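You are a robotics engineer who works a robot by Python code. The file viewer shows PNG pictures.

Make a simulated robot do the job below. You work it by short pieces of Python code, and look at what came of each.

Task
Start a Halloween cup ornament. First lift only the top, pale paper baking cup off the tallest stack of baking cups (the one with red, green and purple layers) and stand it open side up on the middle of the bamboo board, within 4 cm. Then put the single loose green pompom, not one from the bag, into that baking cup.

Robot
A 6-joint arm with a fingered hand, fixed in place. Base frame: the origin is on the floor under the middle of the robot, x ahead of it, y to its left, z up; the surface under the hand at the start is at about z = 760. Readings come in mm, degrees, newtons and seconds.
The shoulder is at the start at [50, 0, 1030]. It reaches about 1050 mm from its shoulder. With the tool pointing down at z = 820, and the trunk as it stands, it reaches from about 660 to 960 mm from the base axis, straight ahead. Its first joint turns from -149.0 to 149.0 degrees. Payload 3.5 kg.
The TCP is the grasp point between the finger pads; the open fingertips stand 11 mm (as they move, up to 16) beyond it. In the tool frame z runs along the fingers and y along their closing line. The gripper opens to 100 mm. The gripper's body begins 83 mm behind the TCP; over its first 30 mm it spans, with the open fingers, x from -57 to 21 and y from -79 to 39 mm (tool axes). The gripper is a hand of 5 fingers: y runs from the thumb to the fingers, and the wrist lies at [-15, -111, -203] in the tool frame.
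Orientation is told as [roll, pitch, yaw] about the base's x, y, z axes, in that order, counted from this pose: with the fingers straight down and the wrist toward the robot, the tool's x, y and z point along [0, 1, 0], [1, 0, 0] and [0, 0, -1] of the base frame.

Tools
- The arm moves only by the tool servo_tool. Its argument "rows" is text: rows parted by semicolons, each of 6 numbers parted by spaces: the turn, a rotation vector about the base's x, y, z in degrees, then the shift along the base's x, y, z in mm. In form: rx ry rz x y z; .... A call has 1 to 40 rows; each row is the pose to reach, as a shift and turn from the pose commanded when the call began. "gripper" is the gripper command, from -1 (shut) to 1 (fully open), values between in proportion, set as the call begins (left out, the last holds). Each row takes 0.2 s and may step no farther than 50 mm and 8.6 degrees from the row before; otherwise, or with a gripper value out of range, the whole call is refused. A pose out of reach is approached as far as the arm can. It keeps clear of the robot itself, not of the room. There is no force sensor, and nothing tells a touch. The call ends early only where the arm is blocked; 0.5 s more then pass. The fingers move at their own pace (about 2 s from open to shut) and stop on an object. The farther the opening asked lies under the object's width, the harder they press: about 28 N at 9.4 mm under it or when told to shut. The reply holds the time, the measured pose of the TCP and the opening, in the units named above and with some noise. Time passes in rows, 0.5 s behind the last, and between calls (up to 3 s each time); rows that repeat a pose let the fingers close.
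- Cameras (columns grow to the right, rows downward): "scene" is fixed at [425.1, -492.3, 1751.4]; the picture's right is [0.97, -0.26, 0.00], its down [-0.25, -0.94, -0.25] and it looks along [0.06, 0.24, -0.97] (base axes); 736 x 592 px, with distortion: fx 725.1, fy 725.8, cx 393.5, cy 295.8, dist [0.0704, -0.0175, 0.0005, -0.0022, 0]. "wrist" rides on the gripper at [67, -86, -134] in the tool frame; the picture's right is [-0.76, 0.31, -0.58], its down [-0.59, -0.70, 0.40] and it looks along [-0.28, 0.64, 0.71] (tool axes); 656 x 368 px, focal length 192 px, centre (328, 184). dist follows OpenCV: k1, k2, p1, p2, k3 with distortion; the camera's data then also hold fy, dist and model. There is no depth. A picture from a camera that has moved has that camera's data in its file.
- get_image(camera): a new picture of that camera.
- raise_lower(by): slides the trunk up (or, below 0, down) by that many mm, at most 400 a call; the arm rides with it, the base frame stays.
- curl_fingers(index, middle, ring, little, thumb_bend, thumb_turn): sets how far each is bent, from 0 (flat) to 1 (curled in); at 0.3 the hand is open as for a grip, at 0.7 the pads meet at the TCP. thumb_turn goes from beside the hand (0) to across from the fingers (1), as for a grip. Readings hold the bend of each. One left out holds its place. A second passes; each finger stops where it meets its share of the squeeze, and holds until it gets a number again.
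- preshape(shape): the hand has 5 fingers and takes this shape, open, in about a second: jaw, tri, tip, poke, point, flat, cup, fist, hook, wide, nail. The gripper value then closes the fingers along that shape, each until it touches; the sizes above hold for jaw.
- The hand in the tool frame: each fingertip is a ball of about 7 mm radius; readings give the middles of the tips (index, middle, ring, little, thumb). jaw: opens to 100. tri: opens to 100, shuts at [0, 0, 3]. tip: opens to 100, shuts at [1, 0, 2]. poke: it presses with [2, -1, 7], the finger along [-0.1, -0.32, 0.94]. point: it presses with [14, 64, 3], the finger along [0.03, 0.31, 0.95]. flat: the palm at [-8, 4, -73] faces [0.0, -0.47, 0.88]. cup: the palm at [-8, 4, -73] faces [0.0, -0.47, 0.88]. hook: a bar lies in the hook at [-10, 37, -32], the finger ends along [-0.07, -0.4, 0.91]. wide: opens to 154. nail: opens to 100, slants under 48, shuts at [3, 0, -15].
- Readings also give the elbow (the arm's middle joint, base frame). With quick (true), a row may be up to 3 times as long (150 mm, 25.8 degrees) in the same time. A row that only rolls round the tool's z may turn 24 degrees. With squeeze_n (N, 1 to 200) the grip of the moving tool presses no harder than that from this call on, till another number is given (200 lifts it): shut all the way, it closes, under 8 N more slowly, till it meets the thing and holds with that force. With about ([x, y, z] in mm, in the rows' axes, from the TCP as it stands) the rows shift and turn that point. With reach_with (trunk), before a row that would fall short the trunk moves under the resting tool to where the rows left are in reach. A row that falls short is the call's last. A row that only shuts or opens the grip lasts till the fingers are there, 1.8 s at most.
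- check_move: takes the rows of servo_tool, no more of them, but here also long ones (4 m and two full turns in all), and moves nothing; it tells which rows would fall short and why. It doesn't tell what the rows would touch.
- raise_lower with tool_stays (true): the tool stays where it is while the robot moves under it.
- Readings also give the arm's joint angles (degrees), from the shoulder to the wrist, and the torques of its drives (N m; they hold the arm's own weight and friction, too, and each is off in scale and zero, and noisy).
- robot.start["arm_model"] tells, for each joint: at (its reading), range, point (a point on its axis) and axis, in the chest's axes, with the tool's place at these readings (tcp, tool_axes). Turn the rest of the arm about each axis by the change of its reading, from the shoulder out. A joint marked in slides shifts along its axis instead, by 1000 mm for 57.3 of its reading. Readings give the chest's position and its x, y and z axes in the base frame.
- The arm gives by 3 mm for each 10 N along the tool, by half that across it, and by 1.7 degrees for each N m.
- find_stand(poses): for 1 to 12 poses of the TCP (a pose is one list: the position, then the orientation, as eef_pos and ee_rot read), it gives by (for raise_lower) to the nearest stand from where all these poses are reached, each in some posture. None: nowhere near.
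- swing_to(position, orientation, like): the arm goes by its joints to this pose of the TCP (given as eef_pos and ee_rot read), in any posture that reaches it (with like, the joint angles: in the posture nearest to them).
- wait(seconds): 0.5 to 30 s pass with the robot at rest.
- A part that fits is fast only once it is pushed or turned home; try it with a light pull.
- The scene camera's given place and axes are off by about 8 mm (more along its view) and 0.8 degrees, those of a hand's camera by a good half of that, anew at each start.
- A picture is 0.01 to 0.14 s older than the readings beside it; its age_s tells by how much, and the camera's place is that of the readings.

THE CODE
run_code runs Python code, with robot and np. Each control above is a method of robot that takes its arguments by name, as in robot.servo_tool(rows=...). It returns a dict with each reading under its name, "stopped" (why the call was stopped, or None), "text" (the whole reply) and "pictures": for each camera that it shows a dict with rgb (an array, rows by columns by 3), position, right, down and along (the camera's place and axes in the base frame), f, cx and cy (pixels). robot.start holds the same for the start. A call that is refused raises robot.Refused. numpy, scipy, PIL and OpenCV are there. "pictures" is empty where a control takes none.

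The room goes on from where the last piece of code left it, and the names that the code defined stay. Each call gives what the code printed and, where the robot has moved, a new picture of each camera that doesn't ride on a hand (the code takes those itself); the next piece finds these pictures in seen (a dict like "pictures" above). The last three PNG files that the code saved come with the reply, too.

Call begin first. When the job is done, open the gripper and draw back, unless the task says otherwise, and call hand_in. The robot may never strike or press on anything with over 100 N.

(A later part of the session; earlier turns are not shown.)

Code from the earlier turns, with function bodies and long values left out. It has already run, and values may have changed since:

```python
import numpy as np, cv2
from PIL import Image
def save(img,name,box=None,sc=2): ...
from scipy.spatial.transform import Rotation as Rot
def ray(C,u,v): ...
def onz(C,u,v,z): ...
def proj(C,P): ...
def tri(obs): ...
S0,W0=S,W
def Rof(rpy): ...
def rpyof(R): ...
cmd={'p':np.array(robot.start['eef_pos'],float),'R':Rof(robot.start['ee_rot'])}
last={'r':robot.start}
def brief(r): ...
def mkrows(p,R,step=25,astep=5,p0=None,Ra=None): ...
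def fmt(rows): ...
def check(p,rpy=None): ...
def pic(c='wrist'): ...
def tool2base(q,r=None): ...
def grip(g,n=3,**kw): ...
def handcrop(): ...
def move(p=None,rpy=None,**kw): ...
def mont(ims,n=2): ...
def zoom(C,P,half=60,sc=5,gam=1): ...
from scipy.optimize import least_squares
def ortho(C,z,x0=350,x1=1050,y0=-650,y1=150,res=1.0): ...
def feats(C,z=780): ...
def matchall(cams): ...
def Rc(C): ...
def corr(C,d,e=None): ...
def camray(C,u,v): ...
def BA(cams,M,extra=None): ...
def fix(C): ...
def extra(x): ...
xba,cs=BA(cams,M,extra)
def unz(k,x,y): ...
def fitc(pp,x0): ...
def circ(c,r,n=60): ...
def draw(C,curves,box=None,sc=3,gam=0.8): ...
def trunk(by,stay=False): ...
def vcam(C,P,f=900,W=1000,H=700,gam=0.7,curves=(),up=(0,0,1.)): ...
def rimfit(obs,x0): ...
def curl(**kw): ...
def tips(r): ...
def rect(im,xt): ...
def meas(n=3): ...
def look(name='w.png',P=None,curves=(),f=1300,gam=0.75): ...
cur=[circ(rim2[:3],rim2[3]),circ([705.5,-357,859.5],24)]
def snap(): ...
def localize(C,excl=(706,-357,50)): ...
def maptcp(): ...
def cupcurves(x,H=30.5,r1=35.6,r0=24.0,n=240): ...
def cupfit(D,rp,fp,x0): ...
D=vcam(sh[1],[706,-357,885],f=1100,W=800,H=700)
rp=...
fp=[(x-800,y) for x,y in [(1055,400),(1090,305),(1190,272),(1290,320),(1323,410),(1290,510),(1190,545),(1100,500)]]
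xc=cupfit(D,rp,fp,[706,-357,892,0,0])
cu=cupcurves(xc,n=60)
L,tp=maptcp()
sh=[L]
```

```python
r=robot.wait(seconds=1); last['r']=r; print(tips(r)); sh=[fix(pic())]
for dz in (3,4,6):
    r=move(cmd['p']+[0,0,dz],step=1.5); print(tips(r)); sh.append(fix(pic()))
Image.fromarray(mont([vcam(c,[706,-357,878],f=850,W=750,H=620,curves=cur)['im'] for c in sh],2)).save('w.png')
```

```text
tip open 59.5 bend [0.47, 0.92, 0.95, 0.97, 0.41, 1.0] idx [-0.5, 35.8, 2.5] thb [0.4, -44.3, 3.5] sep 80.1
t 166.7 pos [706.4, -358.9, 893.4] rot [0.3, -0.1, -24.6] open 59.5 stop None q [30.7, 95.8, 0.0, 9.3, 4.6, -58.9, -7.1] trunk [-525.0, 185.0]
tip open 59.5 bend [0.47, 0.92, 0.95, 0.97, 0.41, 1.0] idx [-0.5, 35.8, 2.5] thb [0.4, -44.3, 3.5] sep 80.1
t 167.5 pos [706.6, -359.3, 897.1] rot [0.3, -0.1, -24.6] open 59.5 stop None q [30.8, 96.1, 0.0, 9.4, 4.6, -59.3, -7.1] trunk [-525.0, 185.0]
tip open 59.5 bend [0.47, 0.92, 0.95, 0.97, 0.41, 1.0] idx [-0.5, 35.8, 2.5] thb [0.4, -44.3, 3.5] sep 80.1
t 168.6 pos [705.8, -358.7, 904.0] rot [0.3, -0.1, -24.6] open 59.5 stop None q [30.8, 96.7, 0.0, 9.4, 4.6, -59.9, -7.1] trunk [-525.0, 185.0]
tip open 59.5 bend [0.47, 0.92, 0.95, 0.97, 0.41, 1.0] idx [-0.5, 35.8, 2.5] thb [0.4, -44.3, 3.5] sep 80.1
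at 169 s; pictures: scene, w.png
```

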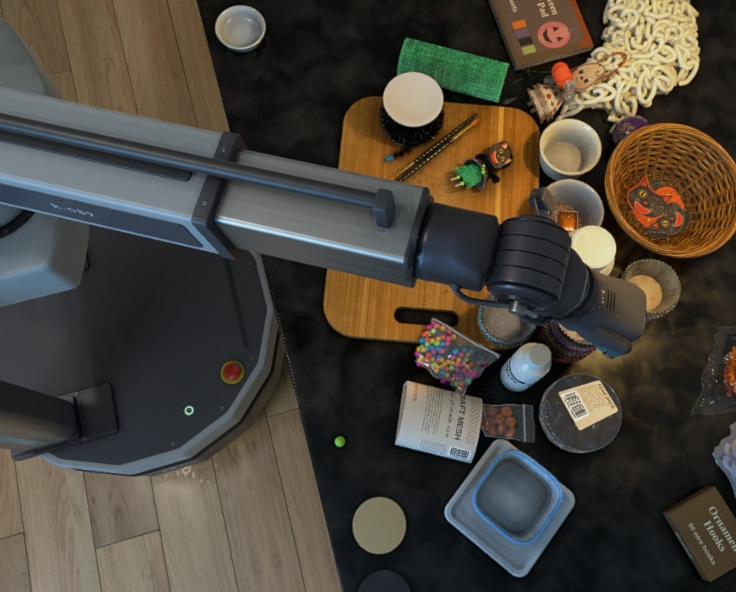

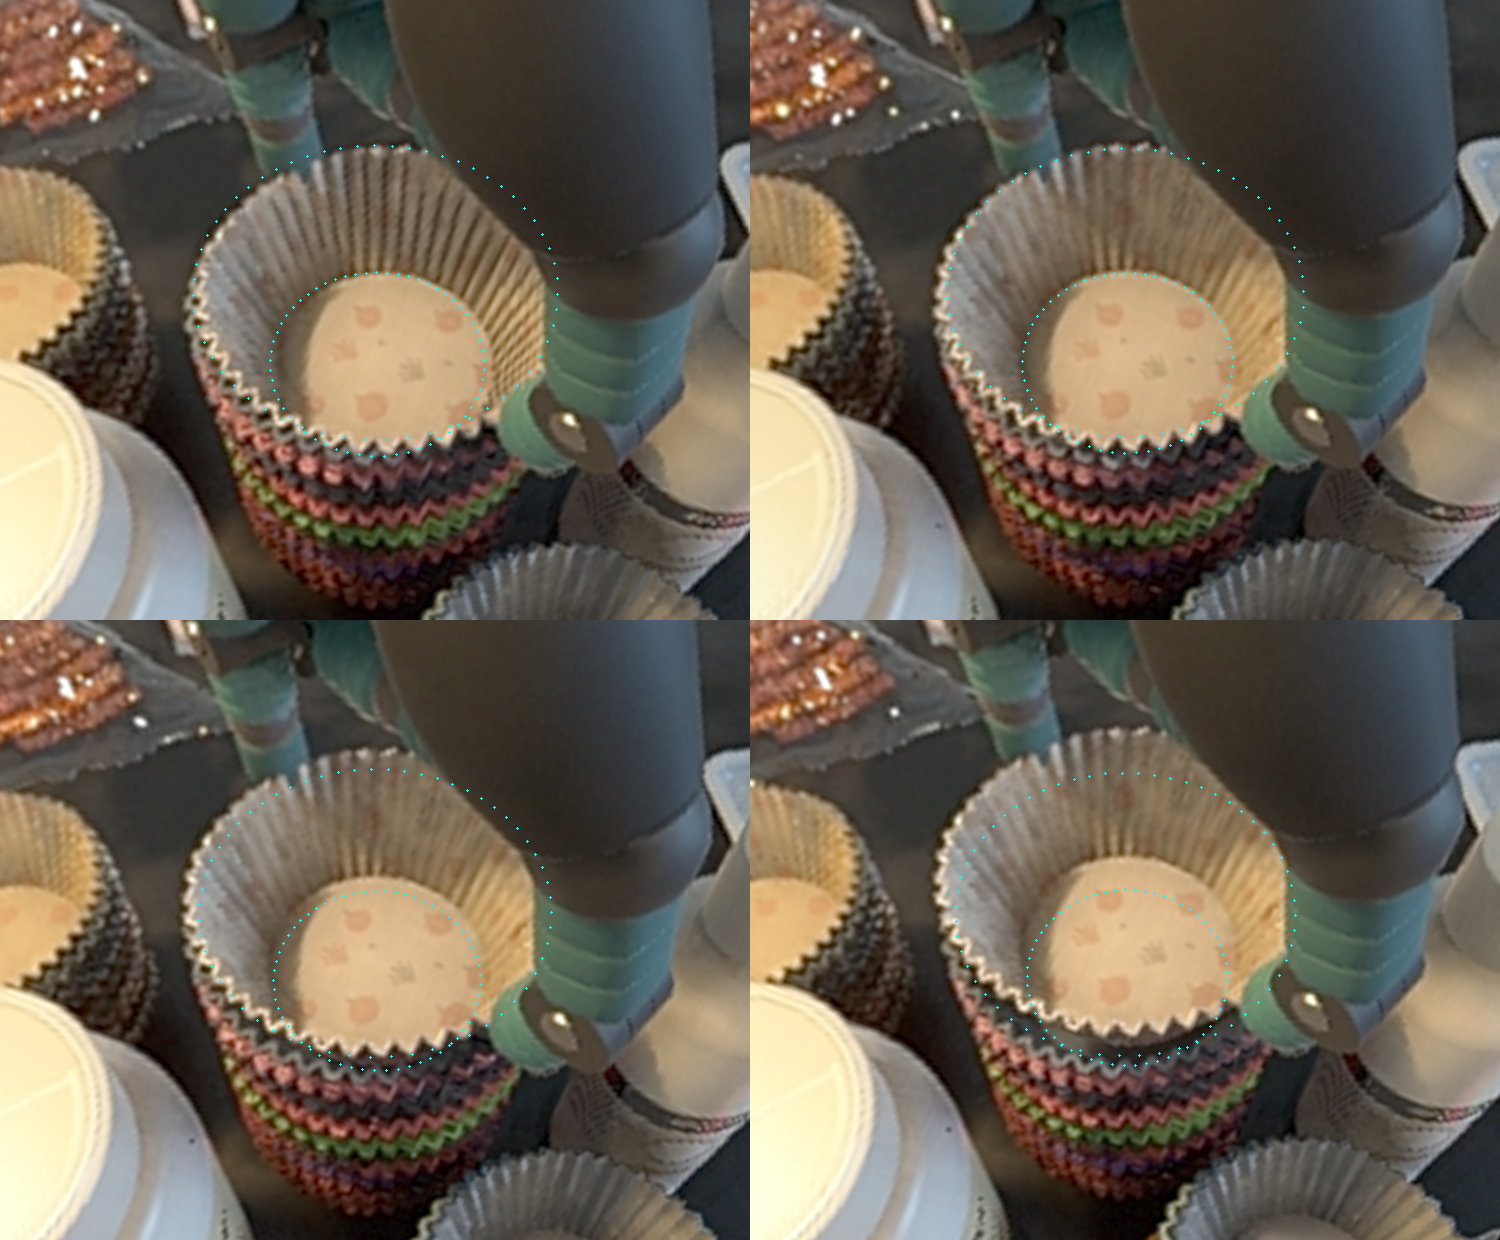

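```python
r=move(cmd['p']+[0,0,30],step=4); print(tips(r)); a=fix(pic())
r=move([cmd['p'][0],cmd['p'][1],980],step=6); print(tips(r)); b=fix(pic())
Image.fromarray(mont([vcam(c,[706,-357,z],f=750,W=750,H=720)['im'] for c,z in ((a,890),(b,925))],2)).save('w.png')
for yaw in (-60,-75,-90):
    R=Rof([0,0,yaw]); rows=mkrows([595,-153,980],R,50,8); rv=rows[-1].copy()
    for z in (930,880,840,800): q=rv.copy(); q[5]=z-cmd['p'][2]; rows.append(q)
    print(yaw,robot.check_move(rows=fmt(rows))['text'])
```

```text
t 170.5 pos [706.2, -359.9, 933.6] rot [0.3, -0.2, -24.6] open 59.5 stop None q [30.8, 99.3, 0.0, 9.6, 4.5, -62.4, -6.8] trunk [-525.0, 185.0]
tip open 59.5 bend [0.47, 0.92, 0.95, 0.97, 0.41, 1.0] idx [-0.5, 35.8, 2.5] thb [0.4, -44.3, 3.5] sep 80.1
t 172.5 pos [706.9, -359.3, 979.2] rot [0.3, -0.1, -24.6] open 59.5 stop None q [30.8, 103.3, 0.0, 10.2, 4.4, -66.5, -6.5] trunk [-525.0, 185.0]
tip open 59.5 bend [0.47, 0.92, 0.95, 0.97, 0.41, 1.0] idx [-0.5, 35.8, 2.5] thb [0.4, -44.3, 3.5] sep 80.1
-60 would fall short: row 8 (row 8: joint 3 at its end (1 is at the shoulder); short by 10.0 mm and 0.0 degrees; the last pose is in reach with the trunk moved by 50.0 mm; with reach_with the robot looks for a place from which the rows are in reach)
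fingertips at the last pose, as now bent (base frame): [[614.0, -182.0, 796.0], [581.0, -145.0, 833.0], [567.0, -148.0, 842.0], [559.0, -154.0, 849.0], [573.0, -113.0, 796.0]]
-75 every row is in reach
fingertips at the last pose, as now bent (base frame): [[605.0, -186.0, 796.0], [583.0, -141.0, 833.0], [569.0, -141.0, 842.0], [559.0, -145.0, 849.0], [584.0, -109.0, 796.0]]
-90 every row is in reach
fingertips at the last pose, as now bent (base frame): [[596.0, -187.0, 796.0], [586.0, -138.0, 833.0], [572.0, -134.0, 842.0], [562.0, -135.0, 849.0], [595.0, -107.0, 796.0]]
at 172 s; pictures: scene, w.png
```

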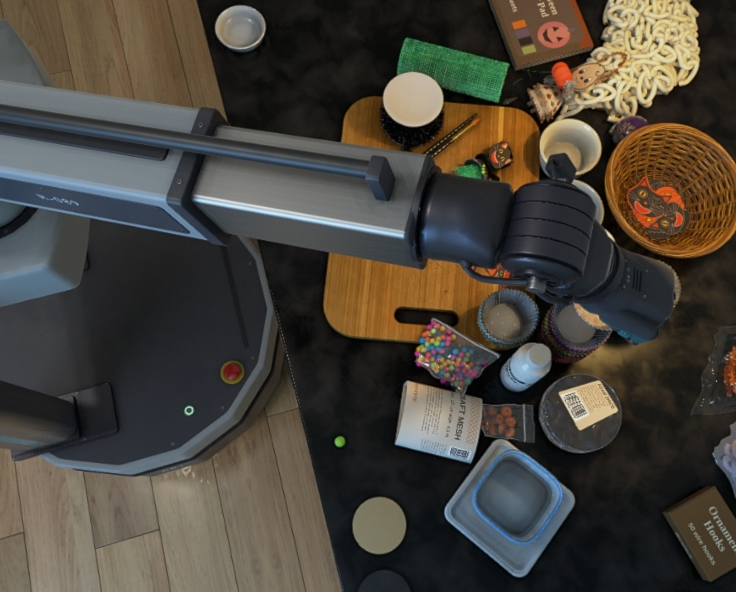

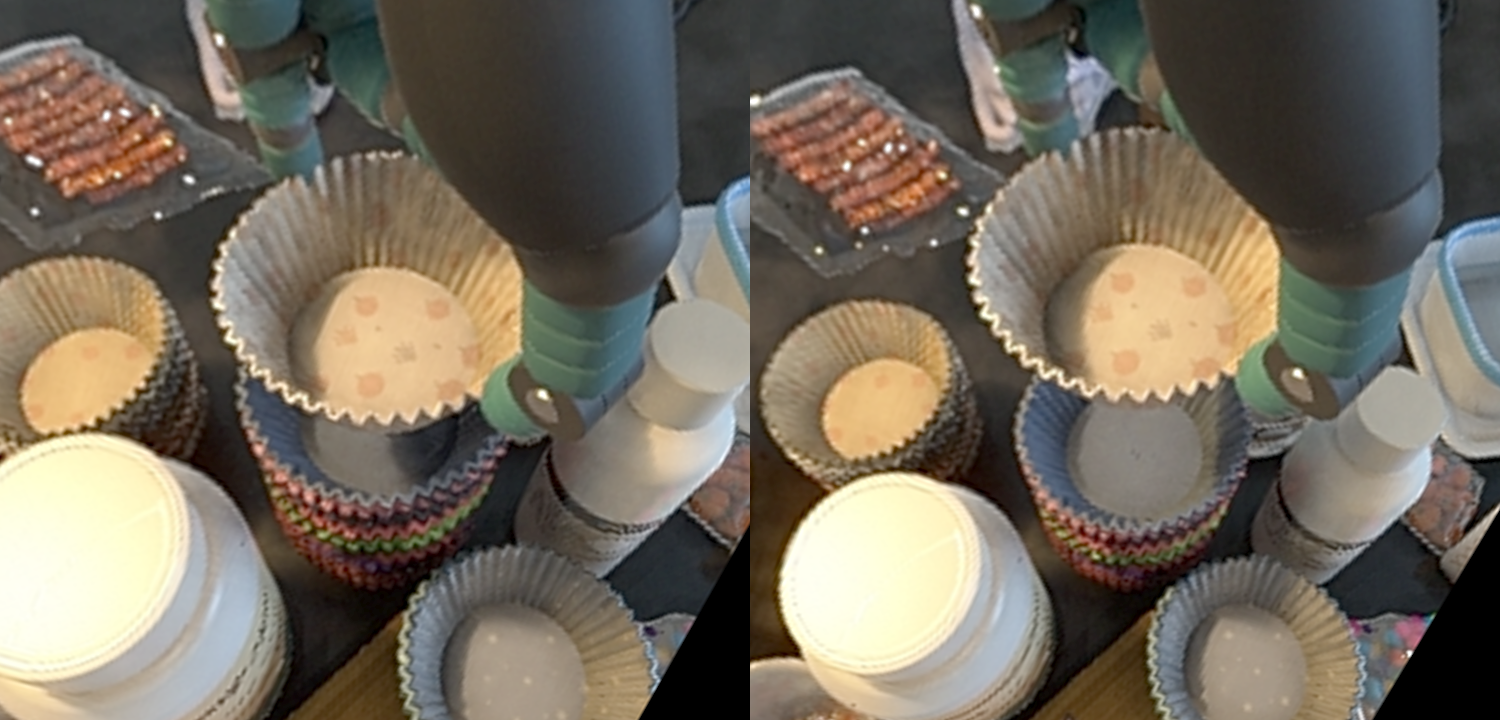

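```python
r=move([596,-155,980],[0,0,-76],step=10,astep=2.5); print(tips(r)); a=fix(pic())
r=move([596,-155,840],step=8); print(tips(r))
L,tp=maptcp()
D=vcam(L,cmd['p']+[0,0,-30],f=900,W=1000,H=850,curves=[circ([595,-151,773.5],24),circ([591.4,-143.7,773.5],1)]); Image.fromarray(D['im']).save('w.png')
save(L['rgb'],'w2.png')
```

```text
t 177.7 pos [596.6, -152.8, 978.7] rot [0.1, -0.3, -75.4] open 59.5 stop None q [5.5, 106.5, 0.0, 2.7, -34.7, -91.3, 64.3] trunk [-525.0, 185.0]
tip open 59.5 bend [0.47, 0.92, 0.95, 0.97, 0.41, 1.0] idx [-0.5, 35.8, 2.5] thb [0.4, -44.3, 3.5] sep 80.1
t 181.7 pos [597.3, -152.7, 840.0] rot [0.1, -0.3, -75.2] open 59.5 stop None q [5.5, 91.2, 0.0, 1.5, -35.4, -78.9, 73.0] trunk [-525.0, 185.0]
tip open 59.5 bend [0.47, 0.92, 0.95, 0.97, 0.41, 1.0] idx [-0.5, 35.8, 2.5] thb [0.4, -44.3, 3.5] sep 80.1
n 67 corr [0.05, -0.04, -0.15, -0.34, -1.4, -0.74] med 0.4721141462149422
map tcp [ 596.8 -153.9  839.4] read [597.3, -152.7, 840.3] cmd [ 596. -155.  840.] tips [ 605.4 -188.6  837.1] [ 586.  -110.9  835.7]
at 182 s; pictures: scene, w.png, w2.png
```

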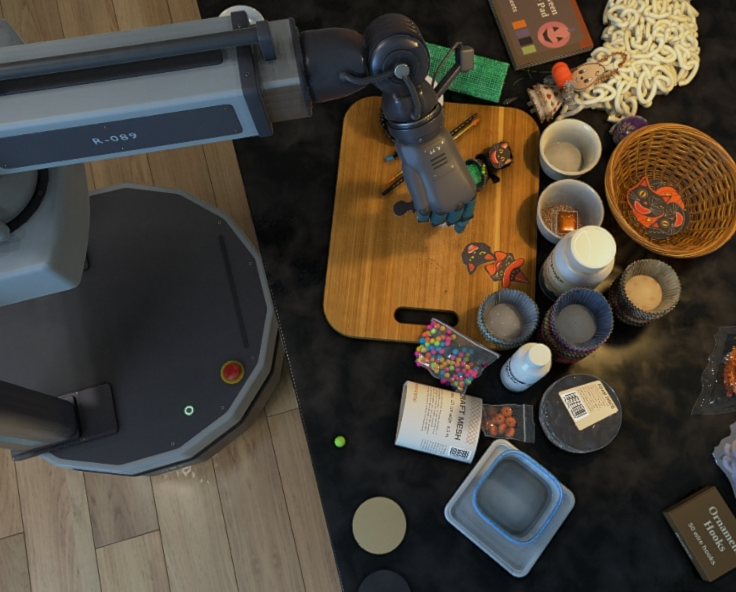

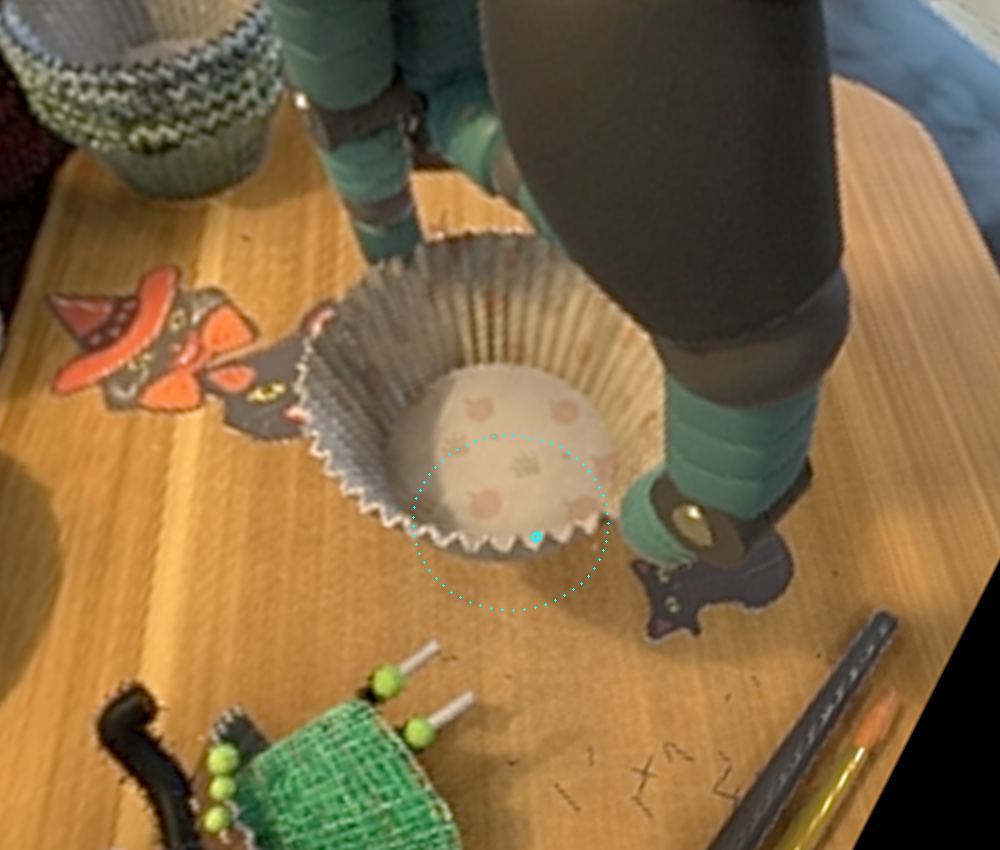

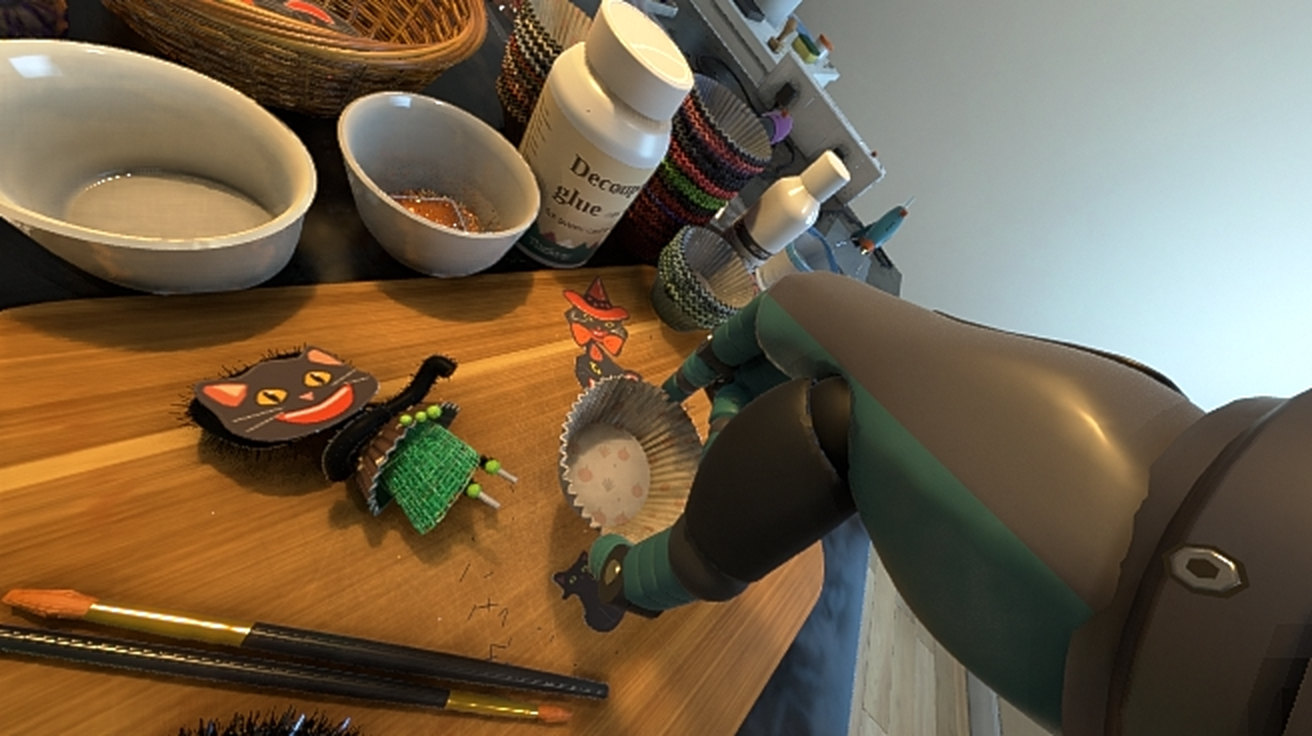

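```python
rp=[(305,400),(305,345),(345,295),(440,238),(500,232),(545,240),(630,320),(330,470),(400,522),(470,542),(540,540),(600,520)]
fp=[(388,465),(410,398),(460,367),(510,362),(570,380),(610,430),(405,510)]
xc=cupfit(D,rp,fp,[596,-150,839,0,0]); print('bottom z',cupcurves(xc)[1][:,2].min(),cupcurves(xc)[1][:,2].max())
def boardpts(L,others):
    uv,de=feats(L,774); out=[]
    for O in others:
        u2,d2=feats(O,774)
        for m,n in cv2.BFMatcher().knnMatch(de,d2,k=2):
            if m.distance<0.75*n.distance:
                P,e=tri([(L,*uv[m.queryIdx]),(O,*u2[m.trainIdx])])
                if max(e)<1.5 and 760<P[2]<790 and 520<P[0]<690 and -270<P[1]<-100: out.append(P)
    return np.array(out)
B=boardpts(L,[cs[i] for i in (2,3,4,5,7)]); print(len(B),np.percentile(B[:,2],[10,25,50,75,90]))
```

```text
cup [ 598.7 -152.1  834.3   -1.4    1.9] rms px 7.281182110647599
bottom z 802.8020623964586 804.784959017671
191 [772.8 773.1 773.4 773.7 774. ]
at 182 s; pictures: none, as the robot has not moved
```

```python
ref=L['rgb']
def shift(a,b,box=(290,215,322,255)):
    ga=cv2.cvtColor(a,cv2.COLOR_RGB2GRAY).astype(np.float32); gb=cv2.cvtColor(b,cv2.COLOR_RGB2GRAY).astype(np.float32)
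    hp=lambda g:cv2.resize(cv2.GaussianBlur(g,(0,0),0.7)/ (cv2.GaussianBlur(g,(0,0),3)+5),None,fx=5,fy=5,interpolation=cv2.INTER_CUBIC)
    A=hp(ga);Bb=hp(gb); x0,y0,x1,y1=[5*v for v in box]
    m=cv2.matchTemplate(Bb[y0-40:y1+40,x0-40:x1+40],A[y0:y1,x0:x1],cv2.TM_CCOEFF_NORMED); _,mx,_,l=cv2.minMaxLoc(m)
    return (np.array(l)-40)/5,round(mx,2)
box=(276,205,312,266)
print('since grasp',shift(sh[1]['rgb'],ref,box))
ims2=[]
for z in (818,812,809,807):
    r=move([596,-155,z],step=4,quiet=True); c=pic(); s_=shift(ref,c['rgb'],box); print(z,r['eef_pos'],s_); ims2.append(fix(c))
    if np.linalg.norm(s_[0])>0.9: break
Image.fromarray(mont([vcam(c,[596,-152,790],f=900,W=750,H=620)['im'] for c in ims2],2)).save('w.png')
```

```text
since grasp (array([ 0.2, -0.2]), 0.69)
818 [597.1, -152.3, 817.8] (array([0., 0.]), 0.92)
812 [596.3, -153.3, 811.6] (array([0., 0.]), 0.88)
809 [596.9, -153.9, 808.9] (array([0., 0.]), 0.85)
807 [597.0, -152.9, 806.0] (array([0., 0.]), 0.85)
at 186 s; pictures: scene, w.png
```

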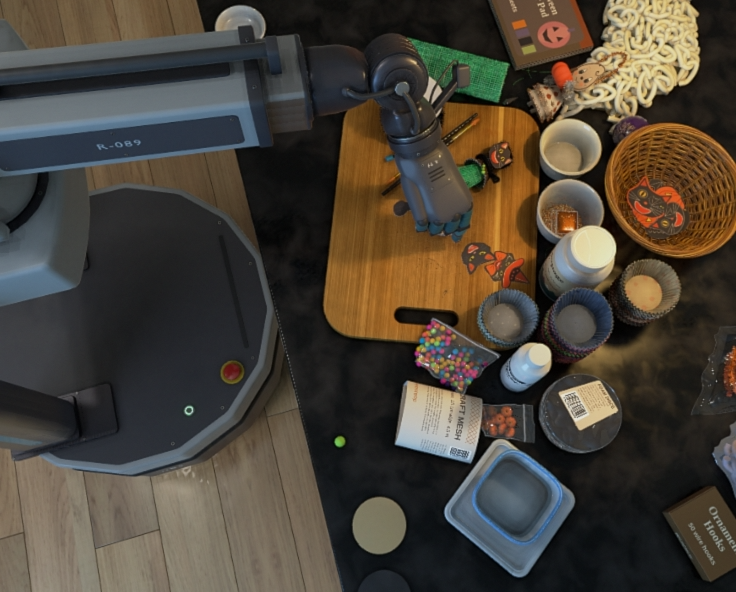

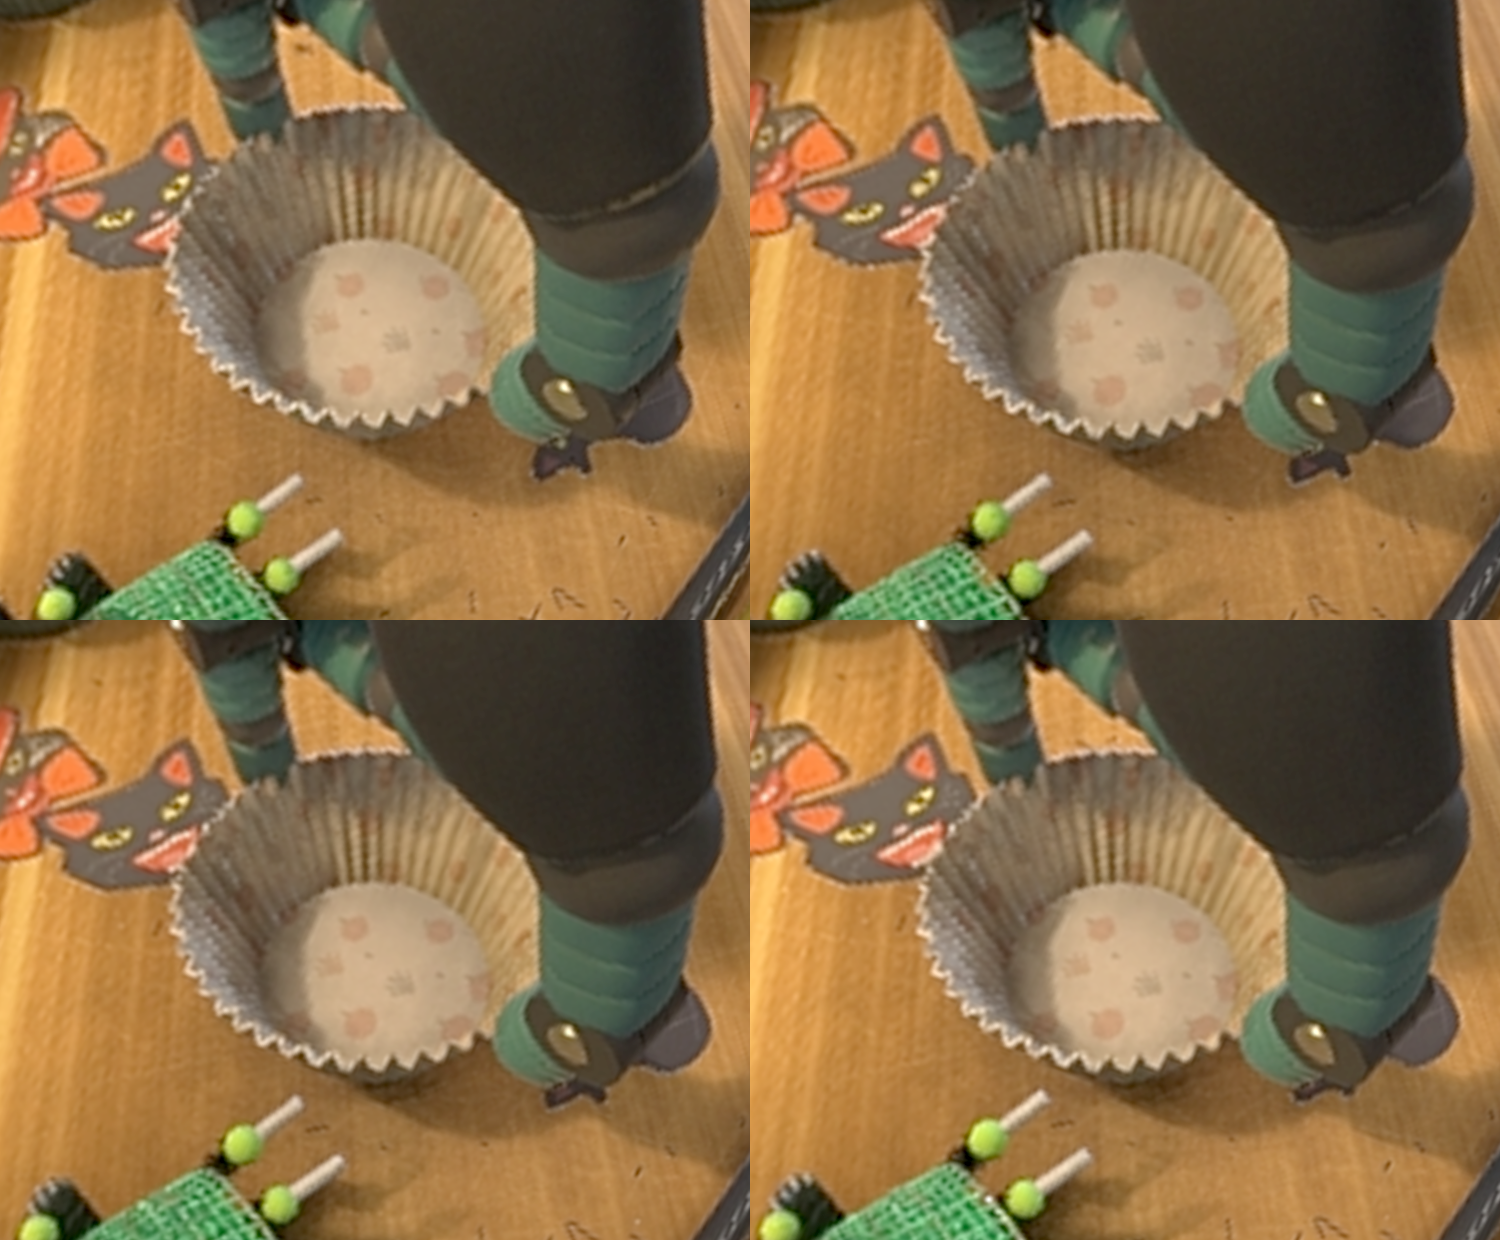

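```python
for z in (805.5,804.3,803.2):
    r=move([596,-155,z],step=2,quiet=True); c=pic(); s_=shift(ref,c['rgb'],box); print(z,r['eef_pos'],s_,tips(r))
    if np.linalg.norm(s_[0])>0.3: break
L,tp=maptcp()
Image.fromarray(vcam(L,[596,-152,790],f=1100,W=900,H=750)['im']).save('w.png')
```

```text
805.5 [596.5, -152.3, 805.2] (array([0., 0.]), 0.85) tip open 59.5 bend [0.47, 0.92, 0.95, 0.97, 0.41, 1.0] idx [-0.5, 35.8, 2.5] thb [0.4, -44.3, 3.5] sep 80.1
804.3 [597.5, -152.9, 802.7] (array([ 0.2, -0.2]), 0.84) tip open 59.5 bend [0.47, 0.92, 0.95, 0.97, 0.42, 1.0] idx [-0.5, 35.8, 2.5] thb [0.4, -44.3, 3.5] sep 80.1
803.2 [596.0, -152.6, 802.2] (array([ 0.6, -0.4]), 0.8) tip open 59.0 bend [0.47, 0.92, 0.95, 0.97, 0.42, 1.0] idx [0.6, 35.8, 2.2] thb [0.4, -44.3, 3.5] sep 80.1
n 55 corr [0.0, 0.01, -0.11, -0.55, 0.48, 0.13] med 0.4695358479865029
map tcp [ 595.3 -152.   802.3] read [596.0, -152.6, 802.2] cmd [ 596.  -155.   803.2] tips [ 604.9 -186.5  800.3] [ 584.4 -109.1  798.6]
at 188 s; pictures: scene, w.png
```

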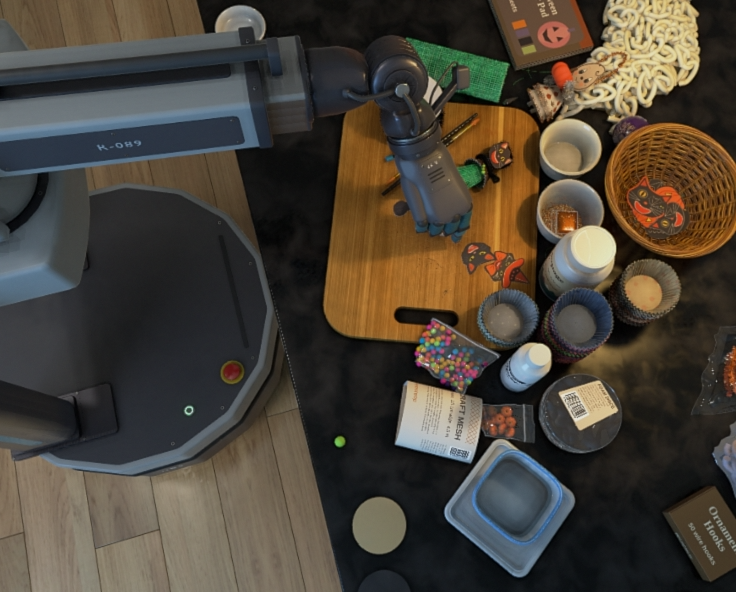

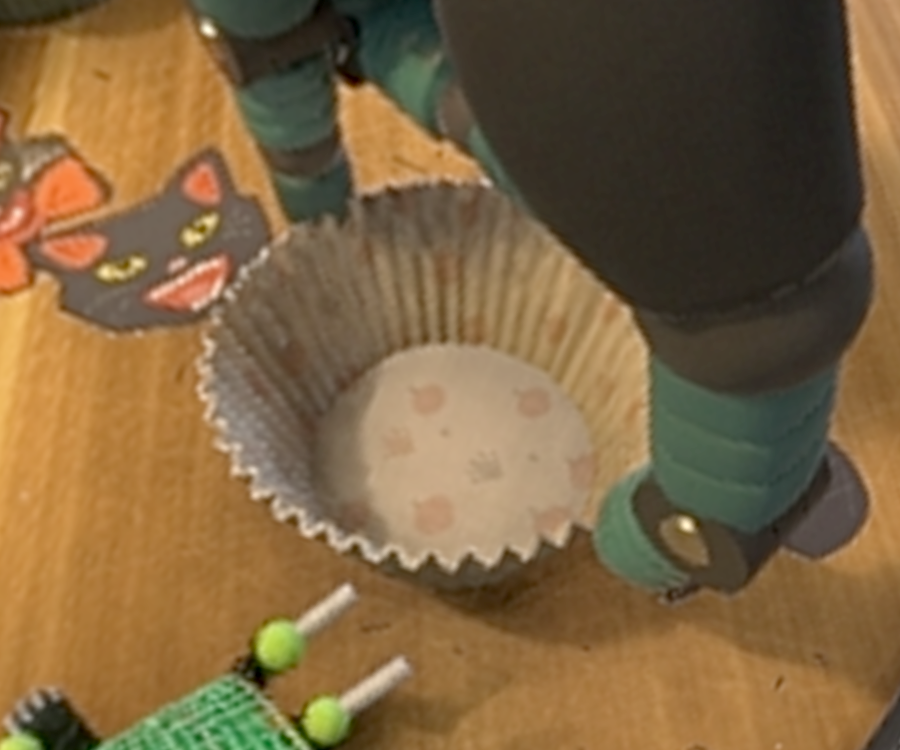

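```python
r=grip(0.5,n=3); print(tips(r))
r=grip(0.8,n=3); print(tips(r)); a=fix(pic())
move([596,-155,850],step=6); b=fix(pic())
move([596,-155,960],step=20)
Image.fromarray(mont([vcam(c,[596,-152,790],f=900,W=750,H=620)['im'] for c in (a,b)],2)).save('w.png')
```

```text
tip open 77.6 bend [0.39, 0.91, 0.94, 0.96, 0.38, 0.99] idx [-0.8, 45.0, 2.0] thb [-0.7, -46.5, 3.4] sep 91.5
tip open 90.4 bend [0.35, 0.91, 0.94, 0.96, 0.33, 0.98] idx [0.0, 50.5, 1.1] thb [0.9, -52.9, 2.8] sep 103.4
t 192.4 pos [597.4, -153.1, 848.3] rot [0.2, -0.2, -75.5] open 90.4 stop None q [5.6, 92.3, 0.0, 1.5, -35.2, -79.6, 72.3] trunk [-525.0, 185.0]
t 194.0 pos [596.4, -153.9, 959.0] rot [0.2, -0.3, -75.3] open 90.4 stop None q [5.6, 104.5, 0.0, 2.4, -34.6, -89.7, 65.4] trunk [-525.0, 185.0]
at 194 s; pictures: scene, w.png
```

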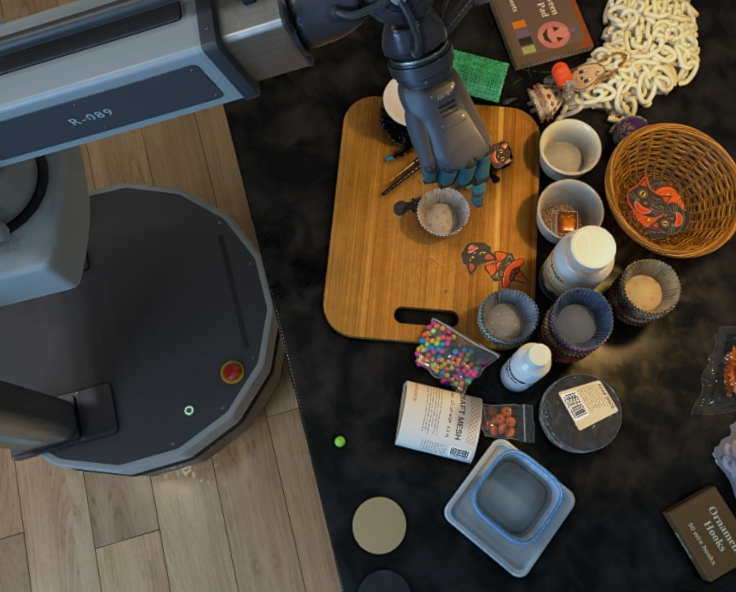

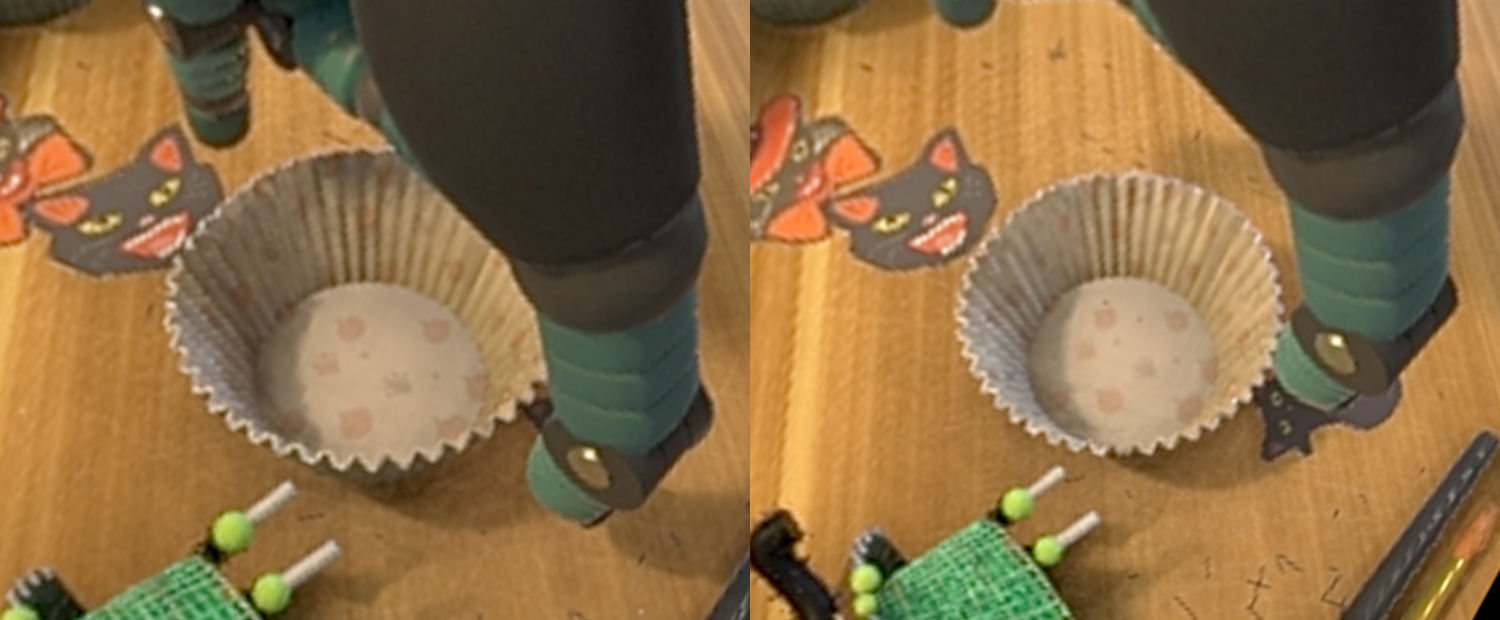

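```python
Sn=fix(seen['scene'])
print('cup rim centre',onz(Sn,443.5,212.5,804))
def greenblob(C,P,rad=25):
    u,v=proj(C,P)[0]; a=C['rgb'].astype(float); H_,W_=a.shape[:2]
    U,V_=np.meshgrid(np.arange(W_),np.arange(H_))
    g=(a[...,1]-a[...,2])*((U-u)**2+(V_-v)**2<rad**2)*(a[...,1]>a[...,0]*1.02)
    m=g>max(15,0.25*g.max()); return U[m].mean(),V_[m].mean(),2*np.sqrt(m.sum()/np.pi)
u,v,d=greenblob(Sn,[382,-409,767]); print(u,v,d,onz(Sn,u,v,767),d*985/725)
for yaw in (-90,-105,-120,-135):
    R=Rof([0,0,yaw]); rows=mkrows([382,-409,960],R,50,8); rv=rows[-1].copy()
    for z in (910,860,810,765): q=rv.copy(); q[5]=z-cmd['p'][2]; rows.append(q)
    print(yaw,robot.check_move(rows=fmt(rows))['text'].split('\n')[0])
    print(robot.find_stand(poses=[[382,-409,765,0,0,yaw],[382,-409,880,0,0,yaw]])['text'])
```

```text
cup rim centre [ 598.5 -151.2  804. ]
339.4869565217391 441.1565217391304 12.100518486599809 [ 382.1 -408.3  767. ] 16.440014771449395
-90 would fall short: row 3, 4, 5, 6, 7, 8, 9, 10, 11 (row 3: joint 3 at its end (1 is at the shoulder); short by 44.0 mm and 2.0 degrees; the last pose is in reach with the trunk moved by 150.0 mm; with reach_with the robot looks for a place from which the rows are in reach)
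by: -300.0
-105 would fall short: row 3, 4, 5, 6, 7, 8, 9, 10, 11 (row 3: joint 3 at its end (1 is at the shoulder); short by 11.0 mm and 1.0 degrees; the last pose is in reach with the trunk moved by 100.0 mm; with reach_with the robot looks for a place from which the rows are in reach)
by: -300.0
-120 every row is in reach
by: 0.0
-135 every row is in reach
by: 0.0
at 194 s; pictures: scene
```

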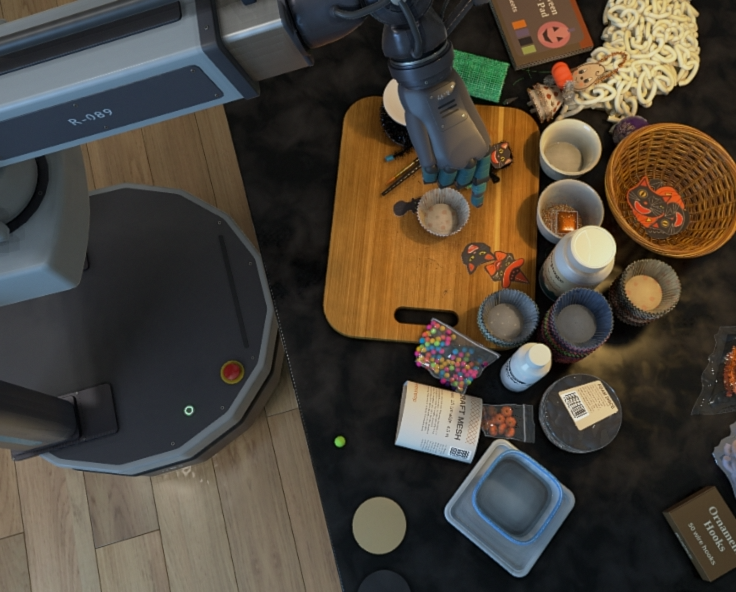

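```python
move([382,-409,960],[0,0,-122],step=20)
r=grip(-0.2,n=4,squeeze_n=10); print(tips(r))
pv=[]
for p,rpy in (([382,-409,880],[0,0,-122]),([420,-440,850],[0,0,-122]),([385,-440,830],[0,0,-135]),([382,-409,820],[0,0,-122])):
    move(p,rpy,step=15); last['r']=robot.wait(seconds=0.5); pv.append(fix(pic()))
Image.fromarray(mont([c['rgb'] for c in pv],2)).save('w.png')
Image.fromarray(mont([vcam(c,[382,-408.3,767],f=1100,W=600,H=500,curves=[circ([382,-408.3,767],7.5,20)])['im'] for c in pv],2)).save('w2.png')
```

```text
t 197.9 pos [383.4, -408.6, 959.9] rot [0.1, -0.2, -121.4] open 90.4 stop None q [38.8, 105.1, 0.0, 1.3, -37.2, -97.5, 75.0] trunk [-525.0, 185.0]
tip open 40.3 bend [0.53, 0.91, 0.93, 0.96, 0.54, 1.0] idx [-0.7, 26.7, 3.4] thb [-0.2, -28.1, 3.5] sep 54.8
t 201.8 pos [383.3, -407.9, 878.4] rot [0.2, -0.1, -121.7] open 40.3 stop None q [38.7, 95.9, 0.0, 0.5, -36.9, -90.4, 80.9] trunk [-525.0, 185.0]
t 203.5 pos [420.5, -437.1, 848.9] rot [0.2, -0.1, -121.7] open 40.3 stop None q [38.8, 92.2, 0.0, 3.1, -36.9, -87.4, 83.1] trunk [-525.0, 185.0]
t 205.0 pos [384.6, -438.0, 828.5] rot [0.4, -0.1, -134.8] open 40.3 stop None q [40.8, 90.0, 0.0, 3.0, -37.1, -92.2, 93.3] trunk [-525.0, 185.0]
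t 206.8 pos [381.4, -407.0, 819.6] rot [0.2, -0.2, -121.5] open 40.3 stop None q [38.8, 88.9, 0.0, 0.3, -37.1, -84.6, 85.0] trunk [-525.0, 185.0]
at 207 s; pictures: scene, w.png, w2.png
```

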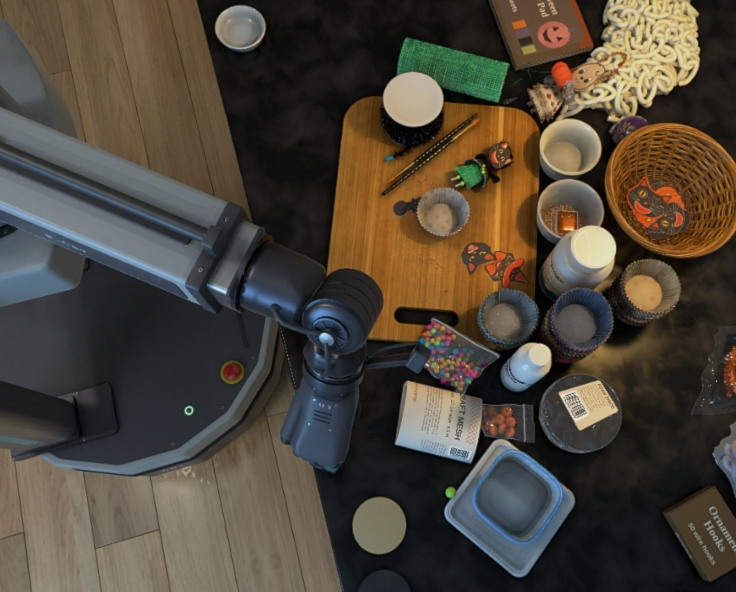

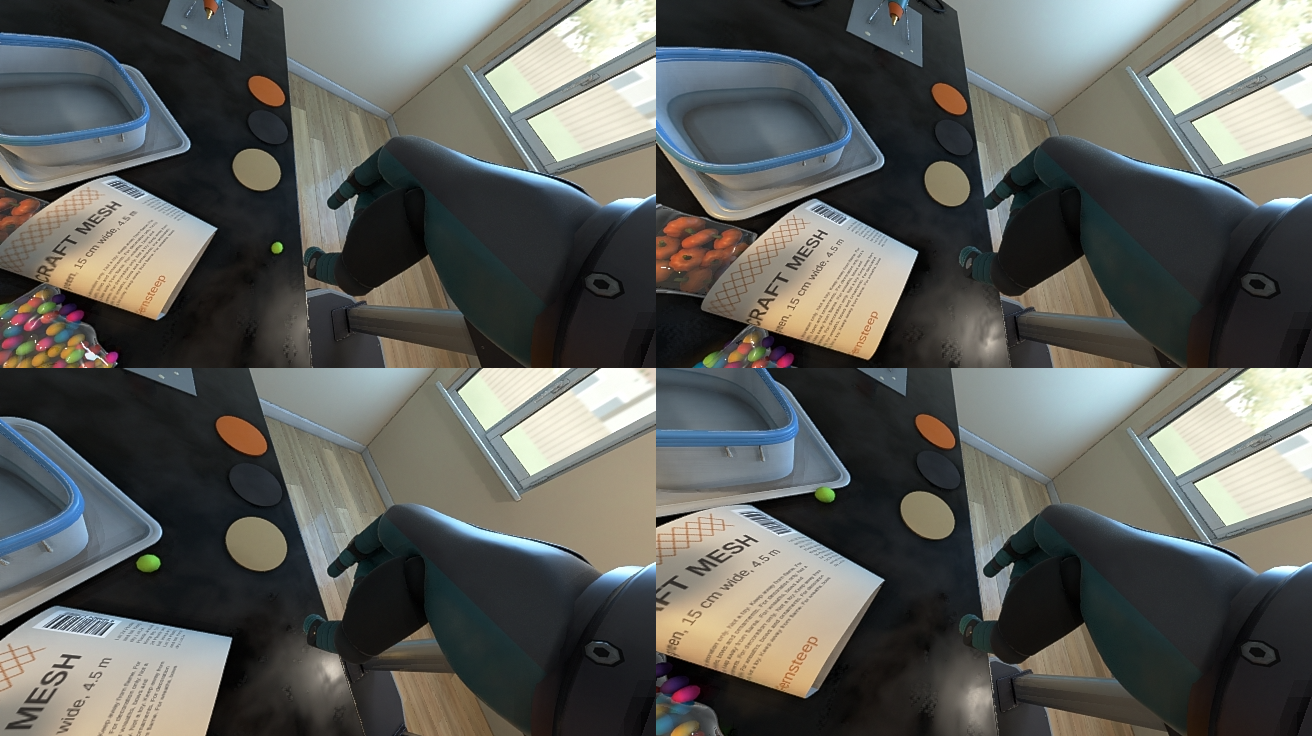

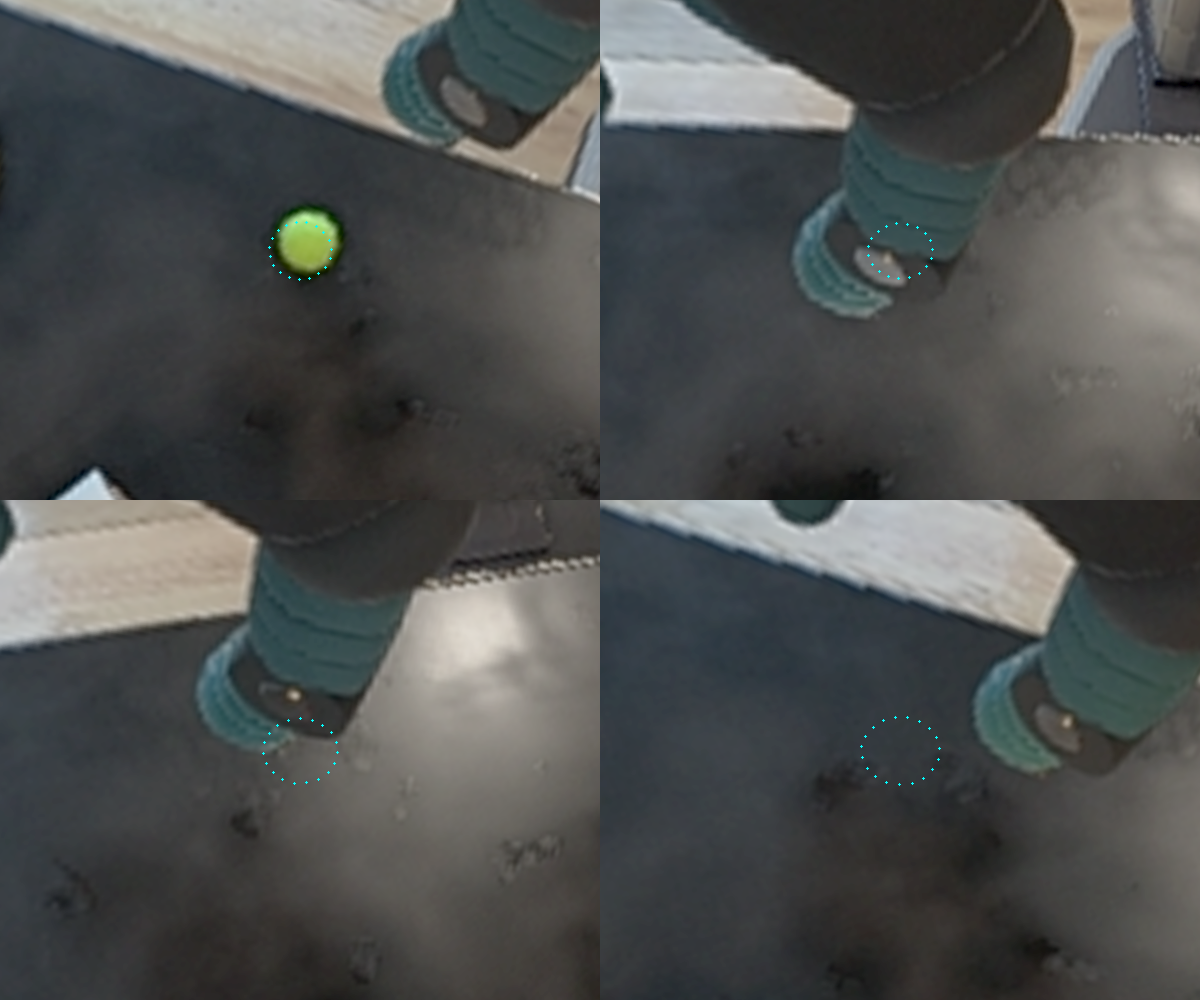

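```python
A=fix(seen['scene']); last['r']=robot.wait(seconds=3); B_=fix(pic('scene')); w5=fix(pic())
P0=onz(A,450,492,767); print(P0)
ob=[]
for C in (A,B_,pv[2],pv[3],w5):
    u,v,d=greenblob(C,P0,rad=30 if 'dist' not in C else 12); print(round(u,1),round(v,1),round(d,1),onz(C,u,v,767)); ob.append((C,u,v))
print(tri(ob))
df=np.abs(cv2.GaussianBlur(B_['rgb'],(0,0),1).astype(int)-cv2.GaussianBlur(S0['rgb'],(0,0),1).astype(int)).max(2)
save(np.clip(np.dstack([df]*3)*3,0,255),'d.png',sc=1.5)
save(np.clip((B_['rgb']/255.)**0.7*255,0,255),'s.png',(370,400,590,590),5)
Image.fromarray(mont([vcam(c,P0,f=900,W=700,H=600)['im'] for c in (pv[0],pv[1],pv[2],w5)],2)).save('w2.png')
```

```text
[ 502.8 -508.4  767. ]
449.9 491.8 11.9 [ 502.7 -508.1  767. ]
449.9 491.8 11.9 [ 502.7 -508.1  767. ]
148.1 194.7 21.5 [ 497.3 -504.9  767. ]
169.0 126.2 18.4 [ 503.2 -509.3  767. ]
169.0 126.3 18.4 [ 503.2 -509.3  767. ]
(array([ 501.7, -507.3,  768.6]), [1.2, 1.2, 5.2, 1.5, 1.4])
at 210 s; pictures: scene, d.png, s.png, w2.png
```

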